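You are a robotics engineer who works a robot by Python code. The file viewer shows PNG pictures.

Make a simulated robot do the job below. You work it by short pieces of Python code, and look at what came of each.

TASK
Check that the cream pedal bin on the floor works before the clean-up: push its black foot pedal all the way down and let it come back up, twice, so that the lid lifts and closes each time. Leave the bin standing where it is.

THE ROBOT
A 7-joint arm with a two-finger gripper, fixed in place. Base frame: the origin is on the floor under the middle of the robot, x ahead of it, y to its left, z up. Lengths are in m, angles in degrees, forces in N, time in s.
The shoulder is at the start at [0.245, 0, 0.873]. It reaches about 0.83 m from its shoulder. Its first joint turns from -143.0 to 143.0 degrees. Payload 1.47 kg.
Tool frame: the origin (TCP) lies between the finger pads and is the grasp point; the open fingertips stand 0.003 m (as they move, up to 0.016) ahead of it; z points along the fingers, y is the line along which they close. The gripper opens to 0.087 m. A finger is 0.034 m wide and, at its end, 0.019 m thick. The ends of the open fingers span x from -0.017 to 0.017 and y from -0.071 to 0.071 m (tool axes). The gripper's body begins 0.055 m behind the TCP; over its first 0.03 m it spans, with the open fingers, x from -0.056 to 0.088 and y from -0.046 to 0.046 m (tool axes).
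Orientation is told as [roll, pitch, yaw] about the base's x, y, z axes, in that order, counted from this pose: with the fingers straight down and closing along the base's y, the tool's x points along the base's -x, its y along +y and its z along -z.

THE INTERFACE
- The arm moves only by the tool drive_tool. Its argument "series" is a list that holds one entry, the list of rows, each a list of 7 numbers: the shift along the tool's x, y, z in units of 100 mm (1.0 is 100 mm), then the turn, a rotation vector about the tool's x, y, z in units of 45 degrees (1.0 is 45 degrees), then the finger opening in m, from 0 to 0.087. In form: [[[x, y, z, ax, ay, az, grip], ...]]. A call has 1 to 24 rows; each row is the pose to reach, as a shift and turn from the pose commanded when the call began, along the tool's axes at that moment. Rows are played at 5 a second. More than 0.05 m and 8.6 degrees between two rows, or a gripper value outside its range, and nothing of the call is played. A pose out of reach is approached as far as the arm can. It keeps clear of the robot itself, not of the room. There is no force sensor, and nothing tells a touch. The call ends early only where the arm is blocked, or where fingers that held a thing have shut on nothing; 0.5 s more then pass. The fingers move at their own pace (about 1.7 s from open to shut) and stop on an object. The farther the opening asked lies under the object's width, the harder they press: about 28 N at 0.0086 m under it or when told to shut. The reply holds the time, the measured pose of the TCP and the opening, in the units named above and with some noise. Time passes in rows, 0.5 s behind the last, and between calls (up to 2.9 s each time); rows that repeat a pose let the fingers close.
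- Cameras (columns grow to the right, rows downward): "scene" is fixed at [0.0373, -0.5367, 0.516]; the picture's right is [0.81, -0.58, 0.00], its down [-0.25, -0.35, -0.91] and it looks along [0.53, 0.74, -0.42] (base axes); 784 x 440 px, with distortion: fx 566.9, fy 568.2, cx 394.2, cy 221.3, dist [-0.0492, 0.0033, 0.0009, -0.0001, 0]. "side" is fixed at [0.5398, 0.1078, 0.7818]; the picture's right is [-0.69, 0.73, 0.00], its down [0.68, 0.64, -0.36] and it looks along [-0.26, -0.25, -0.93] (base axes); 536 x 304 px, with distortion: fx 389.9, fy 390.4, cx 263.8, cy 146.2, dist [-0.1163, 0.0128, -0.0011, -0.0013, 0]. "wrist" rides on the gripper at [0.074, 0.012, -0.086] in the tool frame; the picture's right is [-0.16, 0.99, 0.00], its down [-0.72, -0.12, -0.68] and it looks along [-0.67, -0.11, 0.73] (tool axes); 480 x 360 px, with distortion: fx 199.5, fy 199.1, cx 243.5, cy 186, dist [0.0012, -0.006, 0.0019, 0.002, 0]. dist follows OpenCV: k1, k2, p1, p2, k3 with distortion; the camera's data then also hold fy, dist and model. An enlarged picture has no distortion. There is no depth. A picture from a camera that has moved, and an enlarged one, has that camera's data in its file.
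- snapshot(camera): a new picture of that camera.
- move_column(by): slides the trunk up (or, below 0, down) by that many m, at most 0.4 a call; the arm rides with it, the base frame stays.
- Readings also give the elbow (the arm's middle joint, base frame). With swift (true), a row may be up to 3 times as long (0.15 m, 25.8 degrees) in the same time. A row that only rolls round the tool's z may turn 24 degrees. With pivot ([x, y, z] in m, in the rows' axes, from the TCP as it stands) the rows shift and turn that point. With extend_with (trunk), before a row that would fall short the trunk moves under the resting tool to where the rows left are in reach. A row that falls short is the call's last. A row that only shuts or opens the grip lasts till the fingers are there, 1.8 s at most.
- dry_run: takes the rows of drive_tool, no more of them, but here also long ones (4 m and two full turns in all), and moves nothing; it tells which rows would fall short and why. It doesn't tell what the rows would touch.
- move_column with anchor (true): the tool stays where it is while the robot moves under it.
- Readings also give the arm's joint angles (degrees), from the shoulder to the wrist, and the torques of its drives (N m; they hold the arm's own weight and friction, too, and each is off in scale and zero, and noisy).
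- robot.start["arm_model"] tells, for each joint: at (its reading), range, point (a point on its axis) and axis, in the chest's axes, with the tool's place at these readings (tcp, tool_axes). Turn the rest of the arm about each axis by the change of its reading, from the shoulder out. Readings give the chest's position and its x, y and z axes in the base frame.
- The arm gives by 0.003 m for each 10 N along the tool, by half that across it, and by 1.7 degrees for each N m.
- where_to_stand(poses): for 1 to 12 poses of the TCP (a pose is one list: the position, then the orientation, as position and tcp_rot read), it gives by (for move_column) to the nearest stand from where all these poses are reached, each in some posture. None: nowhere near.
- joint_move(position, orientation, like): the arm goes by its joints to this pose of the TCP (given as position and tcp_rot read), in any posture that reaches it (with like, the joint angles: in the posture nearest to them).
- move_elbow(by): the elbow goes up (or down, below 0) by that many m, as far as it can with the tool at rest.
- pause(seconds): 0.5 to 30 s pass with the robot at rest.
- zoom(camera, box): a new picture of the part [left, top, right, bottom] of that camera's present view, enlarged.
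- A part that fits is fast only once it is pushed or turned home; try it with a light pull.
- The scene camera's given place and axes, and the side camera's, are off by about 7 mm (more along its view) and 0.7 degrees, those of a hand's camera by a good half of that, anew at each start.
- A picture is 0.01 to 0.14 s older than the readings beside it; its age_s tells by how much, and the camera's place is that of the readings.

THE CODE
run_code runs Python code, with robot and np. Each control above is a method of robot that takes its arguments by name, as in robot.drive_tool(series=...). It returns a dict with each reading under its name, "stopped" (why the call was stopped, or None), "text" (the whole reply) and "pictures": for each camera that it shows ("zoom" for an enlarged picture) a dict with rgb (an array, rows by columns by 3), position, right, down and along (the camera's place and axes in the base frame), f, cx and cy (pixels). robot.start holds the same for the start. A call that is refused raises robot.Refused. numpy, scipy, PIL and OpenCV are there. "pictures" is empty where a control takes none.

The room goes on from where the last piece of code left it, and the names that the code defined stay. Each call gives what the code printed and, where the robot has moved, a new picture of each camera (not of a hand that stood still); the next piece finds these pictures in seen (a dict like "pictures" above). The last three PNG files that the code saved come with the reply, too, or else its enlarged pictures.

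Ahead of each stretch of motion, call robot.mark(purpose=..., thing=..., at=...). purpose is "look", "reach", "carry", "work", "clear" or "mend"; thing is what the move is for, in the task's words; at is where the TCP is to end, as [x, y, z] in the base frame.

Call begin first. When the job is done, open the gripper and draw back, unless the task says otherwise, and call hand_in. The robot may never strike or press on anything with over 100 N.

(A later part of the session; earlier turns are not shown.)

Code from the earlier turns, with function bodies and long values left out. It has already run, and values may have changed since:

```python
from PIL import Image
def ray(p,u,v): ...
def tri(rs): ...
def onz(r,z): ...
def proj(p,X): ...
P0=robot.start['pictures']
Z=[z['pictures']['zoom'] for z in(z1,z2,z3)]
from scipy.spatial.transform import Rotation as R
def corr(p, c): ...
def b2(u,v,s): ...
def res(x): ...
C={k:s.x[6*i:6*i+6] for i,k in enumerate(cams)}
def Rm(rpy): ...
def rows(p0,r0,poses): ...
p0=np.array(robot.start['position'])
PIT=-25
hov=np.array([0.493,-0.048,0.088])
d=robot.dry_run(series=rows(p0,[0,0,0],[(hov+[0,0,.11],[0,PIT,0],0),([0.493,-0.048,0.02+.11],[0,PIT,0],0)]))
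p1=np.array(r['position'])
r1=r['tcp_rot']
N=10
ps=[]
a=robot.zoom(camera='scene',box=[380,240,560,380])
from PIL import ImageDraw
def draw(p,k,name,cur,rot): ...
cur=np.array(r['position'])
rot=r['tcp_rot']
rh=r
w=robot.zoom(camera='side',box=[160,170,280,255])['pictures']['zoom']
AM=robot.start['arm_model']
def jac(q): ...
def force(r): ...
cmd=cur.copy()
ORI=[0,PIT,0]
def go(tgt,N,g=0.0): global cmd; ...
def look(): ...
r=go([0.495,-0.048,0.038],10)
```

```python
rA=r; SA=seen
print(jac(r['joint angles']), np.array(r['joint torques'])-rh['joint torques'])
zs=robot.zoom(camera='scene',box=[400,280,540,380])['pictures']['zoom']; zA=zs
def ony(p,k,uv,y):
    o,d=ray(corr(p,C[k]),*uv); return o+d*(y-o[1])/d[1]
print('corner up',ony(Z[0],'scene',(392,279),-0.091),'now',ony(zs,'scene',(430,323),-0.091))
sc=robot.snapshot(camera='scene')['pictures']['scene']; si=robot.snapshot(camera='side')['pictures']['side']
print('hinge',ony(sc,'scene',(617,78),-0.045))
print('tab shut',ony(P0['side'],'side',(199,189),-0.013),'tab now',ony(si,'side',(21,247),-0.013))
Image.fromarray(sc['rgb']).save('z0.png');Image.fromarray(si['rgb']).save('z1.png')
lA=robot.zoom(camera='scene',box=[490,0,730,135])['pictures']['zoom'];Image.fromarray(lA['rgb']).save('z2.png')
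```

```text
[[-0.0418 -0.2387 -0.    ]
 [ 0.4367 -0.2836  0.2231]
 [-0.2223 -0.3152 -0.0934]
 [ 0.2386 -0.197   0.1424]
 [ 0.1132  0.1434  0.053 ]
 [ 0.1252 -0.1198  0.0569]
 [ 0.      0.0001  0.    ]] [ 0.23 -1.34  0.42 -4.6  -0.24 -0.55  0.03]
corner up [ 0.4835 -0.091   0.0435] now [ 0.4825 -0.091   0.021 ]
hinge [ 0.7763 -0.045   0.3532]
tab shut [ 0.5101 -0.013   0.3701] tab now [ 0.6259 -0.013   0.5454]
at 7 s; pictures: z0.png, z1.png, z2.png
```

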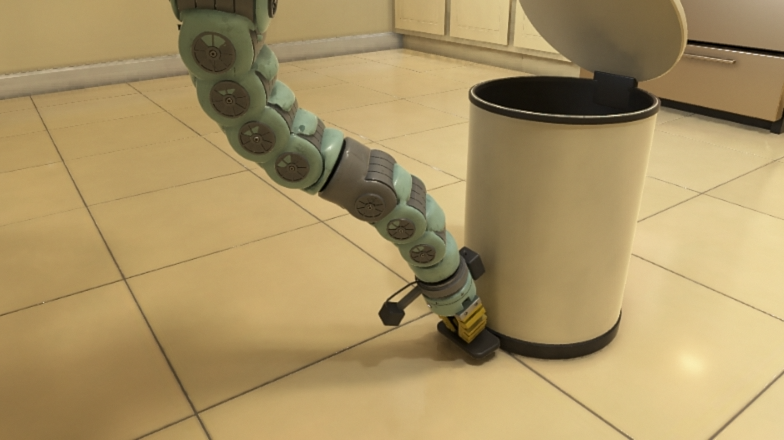

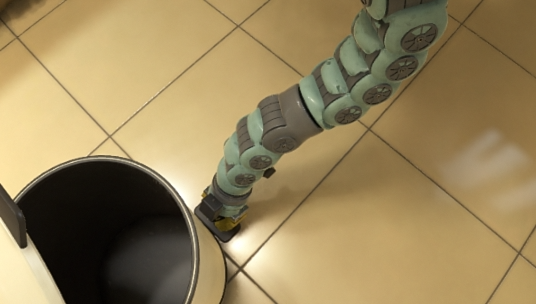

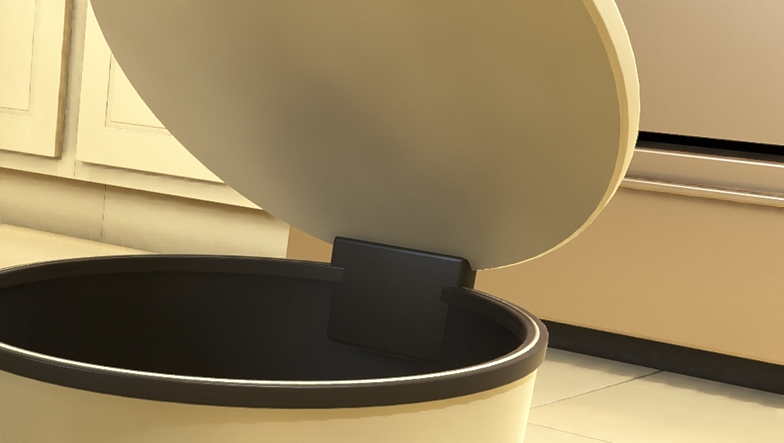

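```python
robot.mark(purpose='work',thing='black foot pedal',at=[0.495,-0.048,0.0275])
r=go([0.495,-0.048,0.0275],4); rB=r
zB=robot.zoom(camera='scene',box=[400,280,540,380])['pictures']['zoom'];Image.fromarray(zB['rgb']).save('z0.png')
wB=robot.zoom(camera='wrist',box=[140,40,350,200])['pictures']['zoom'];Image.fromarray(wB['rgb']).save('z1.png')
lB=robot.zoom(camera='scene',box=[490,0,730,135])['pictures']['zoom'];Image.fromarray(lB['rgb']).save('z2.png')
```

```text
time_s: 8.1
position: [0.4952, -0.0459, 0.0323]
tcp_rot: [0.1, -25.0, -0.3]
grip_width: 0.0
joint angles: [32.9, -2.4, -4.9, 15.8, 8.1, -11.9, -41.5]
joint torques: [-0.05, 0.58, -0.18, -4.37, 0.12, -0.72, -0.03]
elbow: [0.2918, 0.0086, 0.3219]
joints allow a turn about the tool's z of: [310.0, -320.0]
trunk travel left (down, up): [-0.053, 1.187]
chest position: [-0.0004, 0.0003, 0.6783]
chest axes: [[1.0, 0.0, -0.0001], [0.0, 1.0, 0.0005], [0.0001, -0.0005, 1.0]] 
stopped None lag [0.0002 0.0021 0.0048] force [  85.5865   -7.9411 -199.6828]
at 8 s; pictures: scene, wrist, side, z0.png, z1.png, z2.png
```

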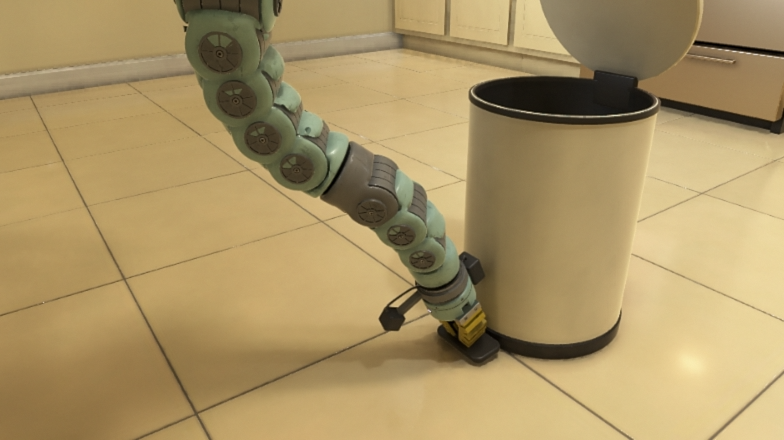

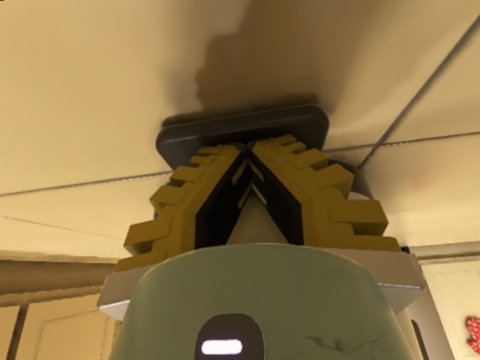

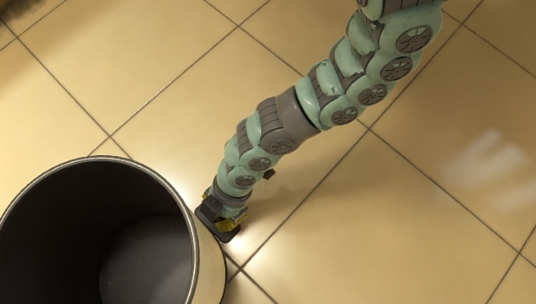

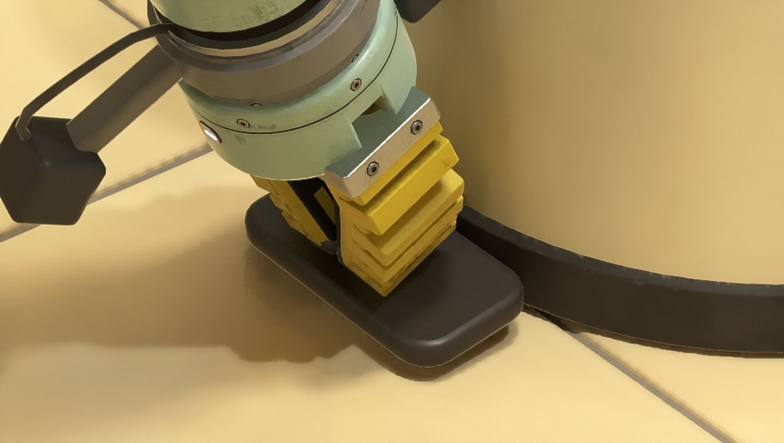

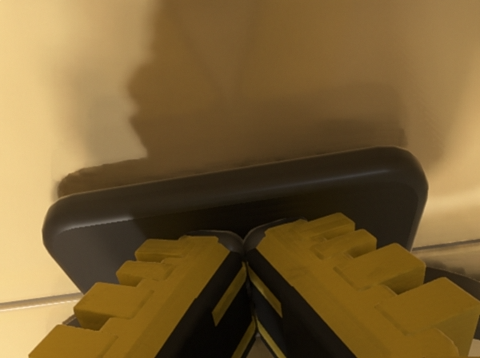

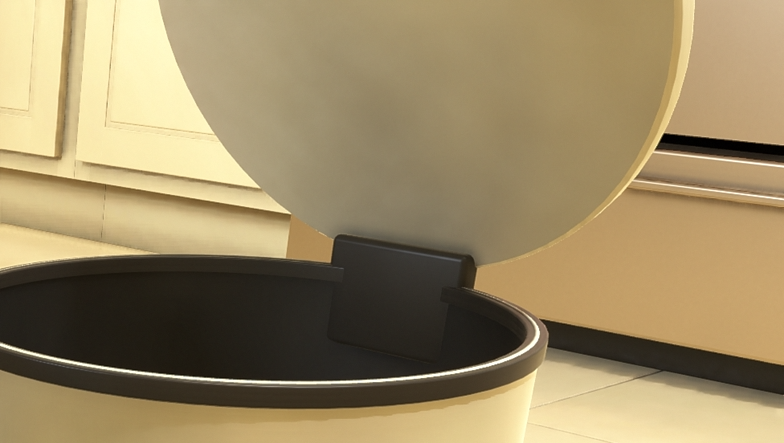

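```python
def go(tgt,N,g=0.0):
    global cmd
    tgt=np.array(tgt,float); ps=[]
    for i in range(1,N+1):
        t=i/N; ps.append((cmd+(tgt-cmd)*(0.5*t+0.5*t*t*(3-2*t)),ORI,g))
    r=robot.drive_tool(series=rows(cmd,ORI,ps)); cmd=tgt
    print(r['text'],'\nstopped',r['stopped'],'lag',np.array(r['position'])-cmd); return r
def look():
    o=[]
    for i,(k,b) in enumerate((('scene',[400,280,540,380]),('scene',[450,0,730,150]))):
        p=robot.zoom(camera=k,box=b)['pictures']['zoom'];o.append(p);Image.fromarray(p['rgb']).save(f'z{i}.png')
    return o
robot.mark(purpose='work',thing='black foot pedal',at=[0.495,-0.048,0.074])
r=go([0.495,-0.048,0.074],9); U1=look()
```

```text
time_s: 10.4
position: [0.4965, -0.0465, 0.0744]
tcp_rot: [0.2, -25.0, -0.2]
grip_width: 0.0
joint angles: [33.6, -5.0, -7.1, 21.3, 2.7, -16.8, -41.1]
joint torques: [-0.17, 3.57, -2.22, 3.82, 0.43, 0.4, 0.02]
elbow: [0.2801, 0.0246, 0.3336]
joints allow a turn about the tool's z of: [320.0, -330.0]
trunk travel left (down, up): [-0.053, 1.187]
chest position: [-0.0002, 0.0, 0.6787]
chest axes: [[1.0, 0.0, 0.0001], [0.0, 1.0, 0.0002], [-0.0001, -0.0002, 1.0]] 
stopped None lag [0.0015 0.0015 0.0004]
at 10 s; pictures: scene, wrist, side, z0.png, z1.png
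```

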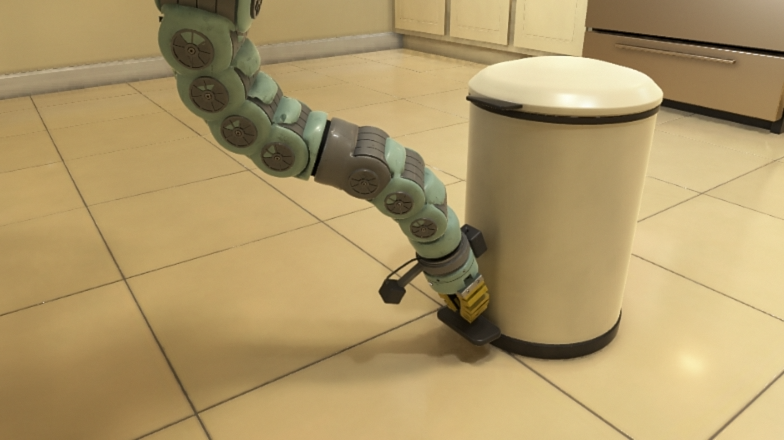

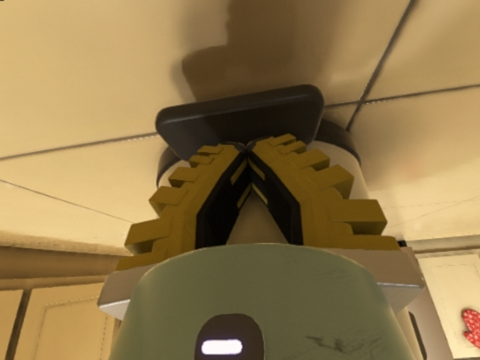

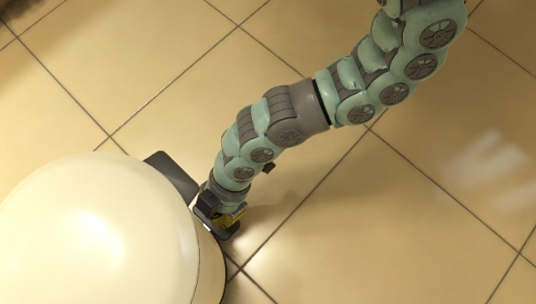

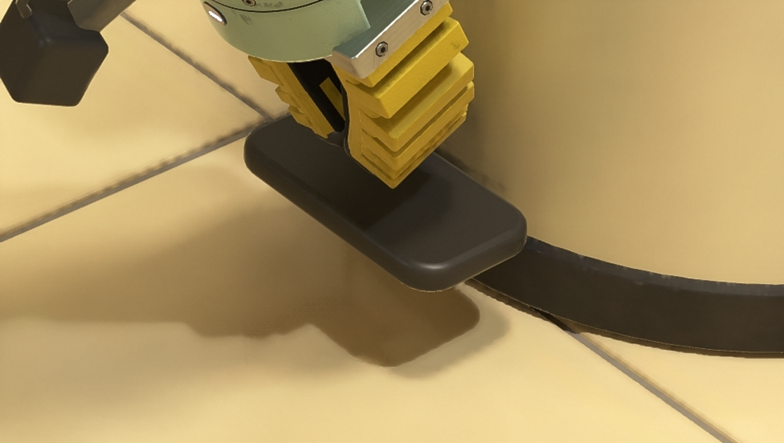

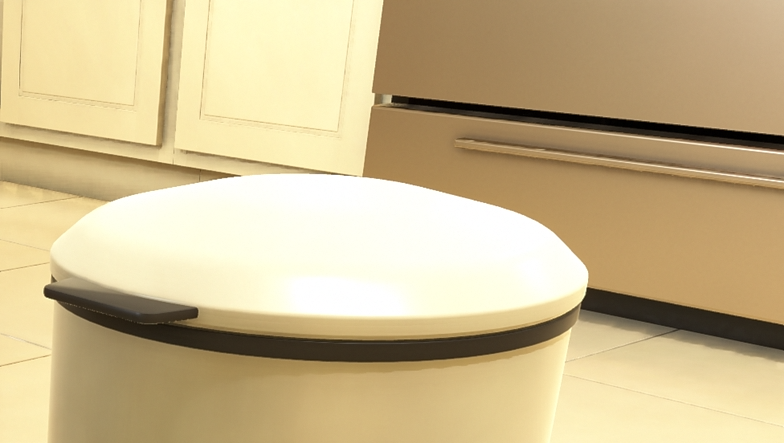

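```python
robot.mark(purpose='work',thing='black foot pedal',at=[0.495,-0.048,0.027])
r=go([0.4945,-0.048,0.0265],10)
zC=robot.zoom(camera='scene',box=[400,280,540,380])['pictures']['zoom'];Image.fromarray(zC['rgb']).save('z0.png')
lC=robot.zoom(camera='scene',box=[490,0,730,135])['pictures']['zoom'];Image.fromarray(lC['rgb']).save('z1.png')
```

```text
time_s: 12.5
position: [0.4968, -0.0464, 0.0322]
tcp_rot: [0.2, -25.2, -0.2]
grip_width: 0.0
joint angles: [33.9, -2.3, -5.2, 15.6, 7.9, -11.8, -42.5]
joint torques: [0.74, -0.18, 1.08, -5.69, -0.26, -0.83, 0.02]
elbow: [0.2915, 0.0083, 0.3192]
joints allow a turn about the tool's z of: [310.0, -320.0]
trunk travel left (down, up): [-0.053, 1.187]
chest position: [0.0001, 0.0005, 0.6788]
chest axes: [[1.0, 0.0, 0.0003], [0.0, 1.0, 0.0006], [-0.0003, -0.0006, 1.0]] 
stopped None lag [0.0023 0.0016 0.0057]
at 13 s; pictures: scene, wrist, side, z0.png, z1.png
```

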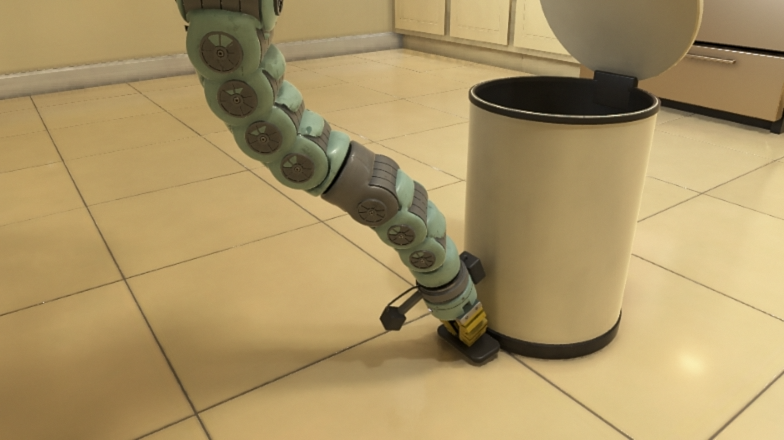

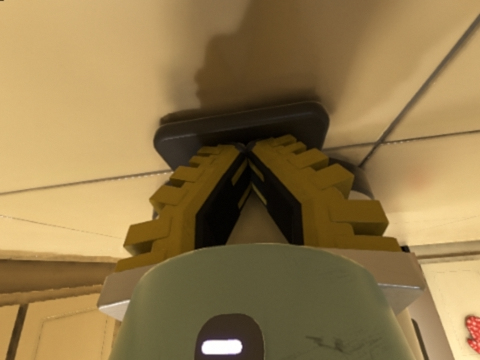

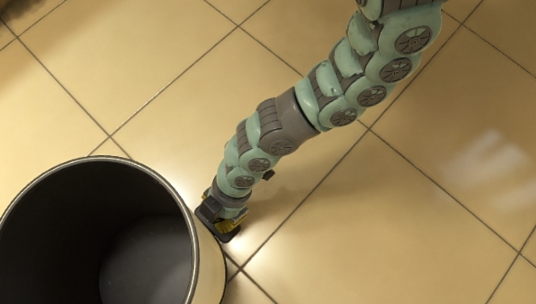

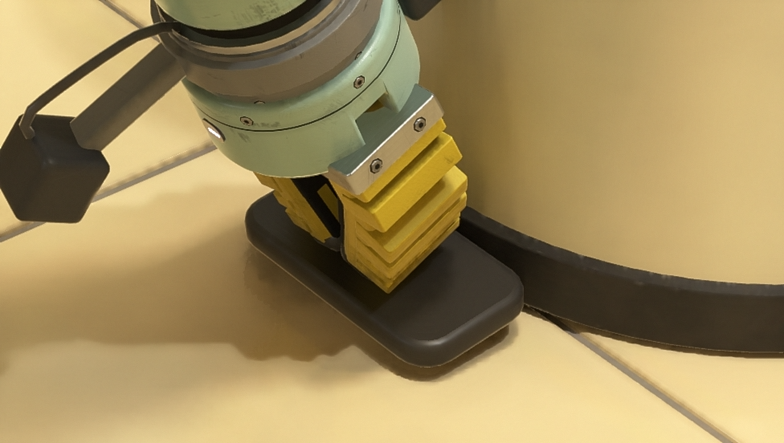

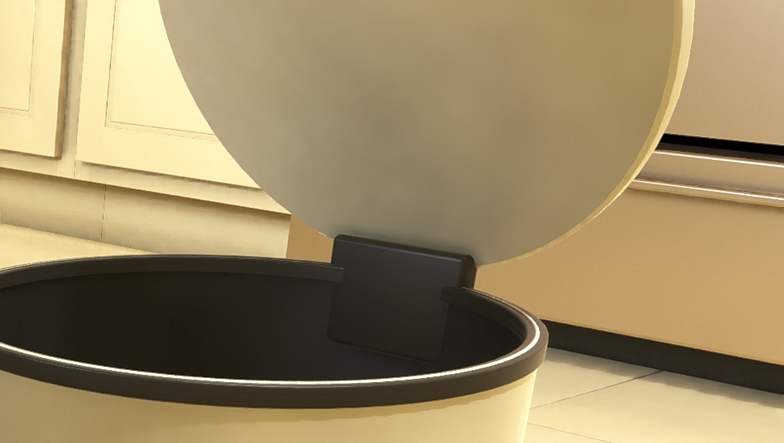

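```python
mid=np.array([0.494,-0.048,0.070]); end=np.array([0.41,-0.048,0.16]); ctl=np.array([0.49,-0.048,0.105])
ps=[(cmd+(mid-cmd)*i/8,ORI,0.0) for i in range(1,9)]
for i in range(1,10):
    t=i/9; e=0.55*t+0.45*t*t*(3-2*t)
    ps.append(((1-e)**2*mid+2*e*(1-e)*ctl+e*e*end,ORI,0.0 if i<2 else 0.087))
S=rows(cmd,ORI,ps)
d=robot.dry_run(series=S);print(d['text']); assert 'every row' in d['text']
robot.mark(purpose='clear',thing='black foot pedal',at=end.tolist())
r=robot.drive_tool(series=S);cmd=end;print(r['text'],r['stopped'])
U2=look()
```

```text
would fall short: row 17 (row 17: the arm would meet the robot's body; short by 0.006 m and 0.0 degrees; the last pose is in reach with the trunk moved by 0.05 m; with extend_with the robot looks for a place from which the rows are in reach)
Traceback (most recent call last):
  File "code13", line 8, in <module>
    d=robot.dry_run(series=S);print(d['text']); assert 'every row' in d['text']
                                                       ^^^^^^^^^^^^^^^^^^^^^^^^
AssertionError
at 13 s; pictures: scene, wrist, side
```

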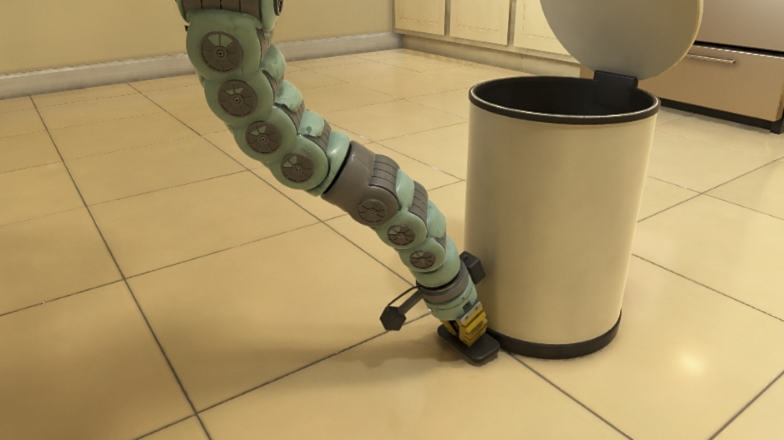

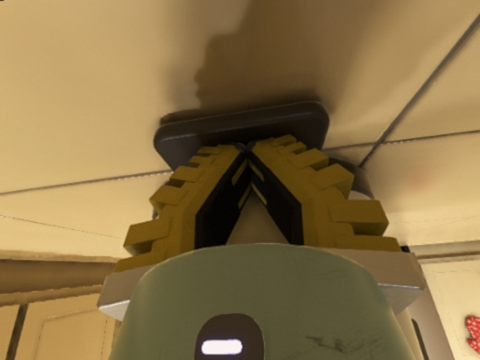

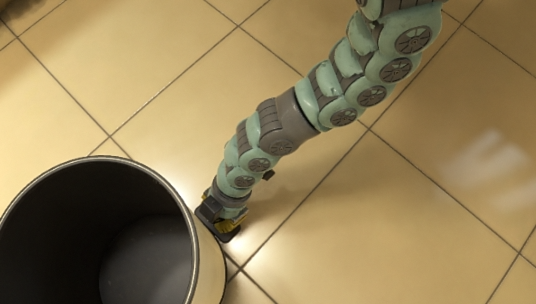

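```python
end=np.array([0.425,-0.08,0.14]); ctl=np.array([0.488,-0.048,0.10])
ps=[(cmd+(mid-cmd)*i/8,ORI,0.0) for i in range(1,9)]
for i in range(1,10):
    t=i/9; e=0.55*t+0.45*t*t*(3-2*t)
    ps.append(((1-e)**2*mid+2*e*(1-e)*ctl+e*e*end,[0,PIT+13*e*e,0],0.0 if i<2 else 0.087))
S=rows(cmd,ORI,ps)
d=robot.dry_run(series=rows(cmd,ORI,ps+[(end+[-.015,0,.015],[0,-12,0],.087)]));print(d['text']); assert 'every row' in d['text']
robot.mark(purpose='clear',thing='black foot pedal',at=end.tolist())
r=robot.drive_tool(series=S);cmd=end;print(r['text'],r['stopped'])
U2=look()
F=robot.zoom(camera='scene',box=[410,270,550,380])['pictures']['zoom']
Image.fromarray(np.vstack([Z[0]['rgb'],F['rgb']])).save('z2.png')
```

```text
every row is in reach
time_s: 16.8
position: [0.4262, -0.0795, 0.1398]
tcp_rot: [-0.1, -12.0, 0.0]
grip_width: 0.0867
joint angles: [34.2, -8.5, -5.2, 31.0, -1.9, -29.5, -39.6]
joint torques: [0.59, 3.0, -1.07, 3.9, 0.42, 0.16, -0.05]
elbow: [0.2549, 0.0233, 0.3618]
joints allow a turn about the tool's z of: [260.0, -150.0]
trunk travel left (down, up): [-0.053, 1.187]
chest position: [0.0004, 0.0001, 0.6783]
chest axes: [[1.0, 0.0, -0.0001], [0.0, 1.0, 0.0], [0.0001, 0.0, 1.0]] None
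at 17 s; pictures: scene, wrist, side, z0.png, z1.png, z2.png
```

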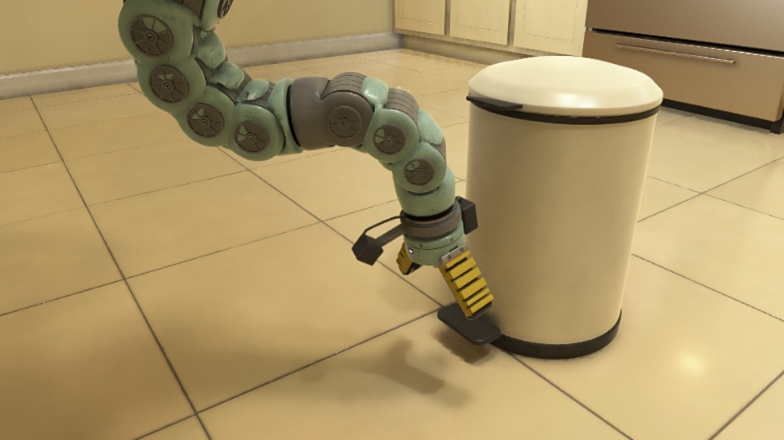

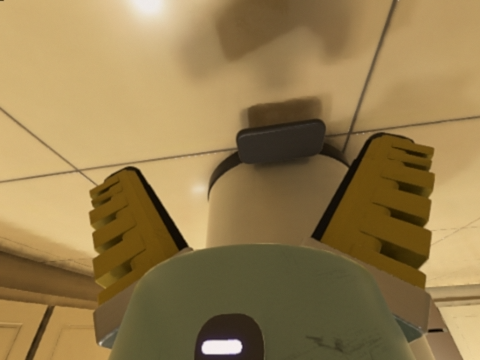

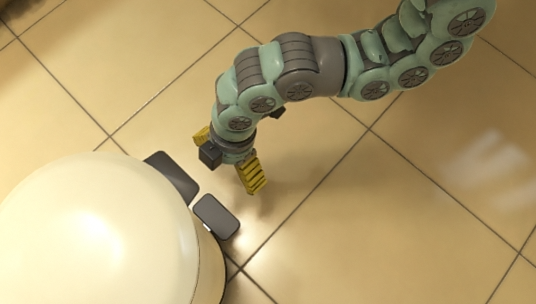

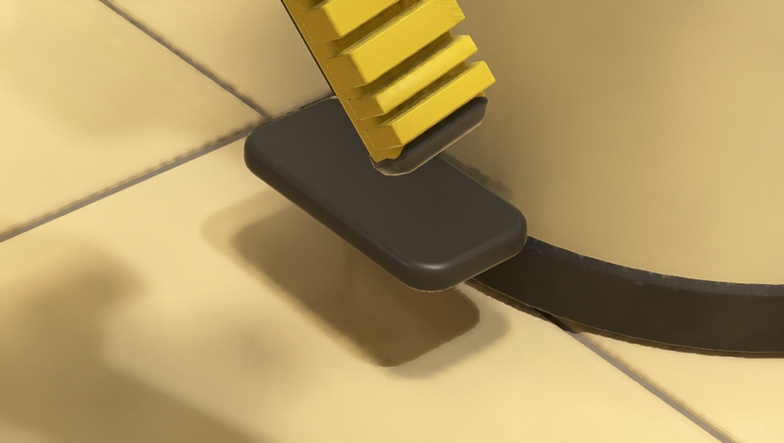

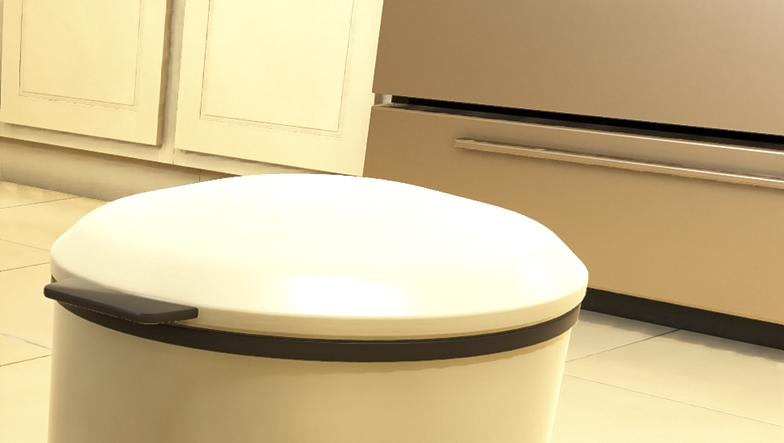

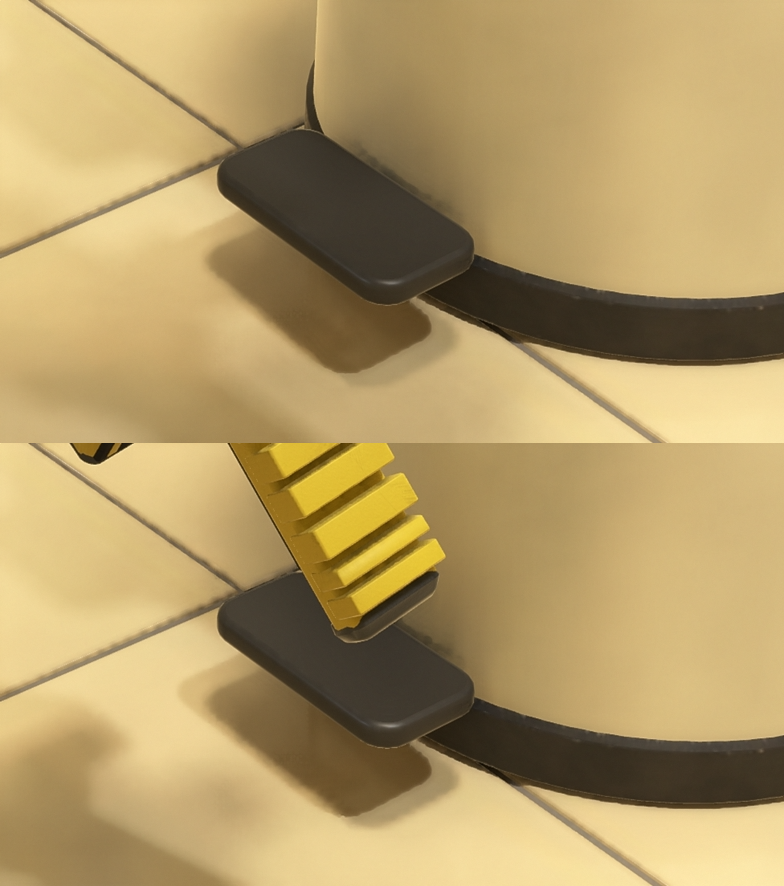

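Request:
hand_in()

```text
Handed in.
```

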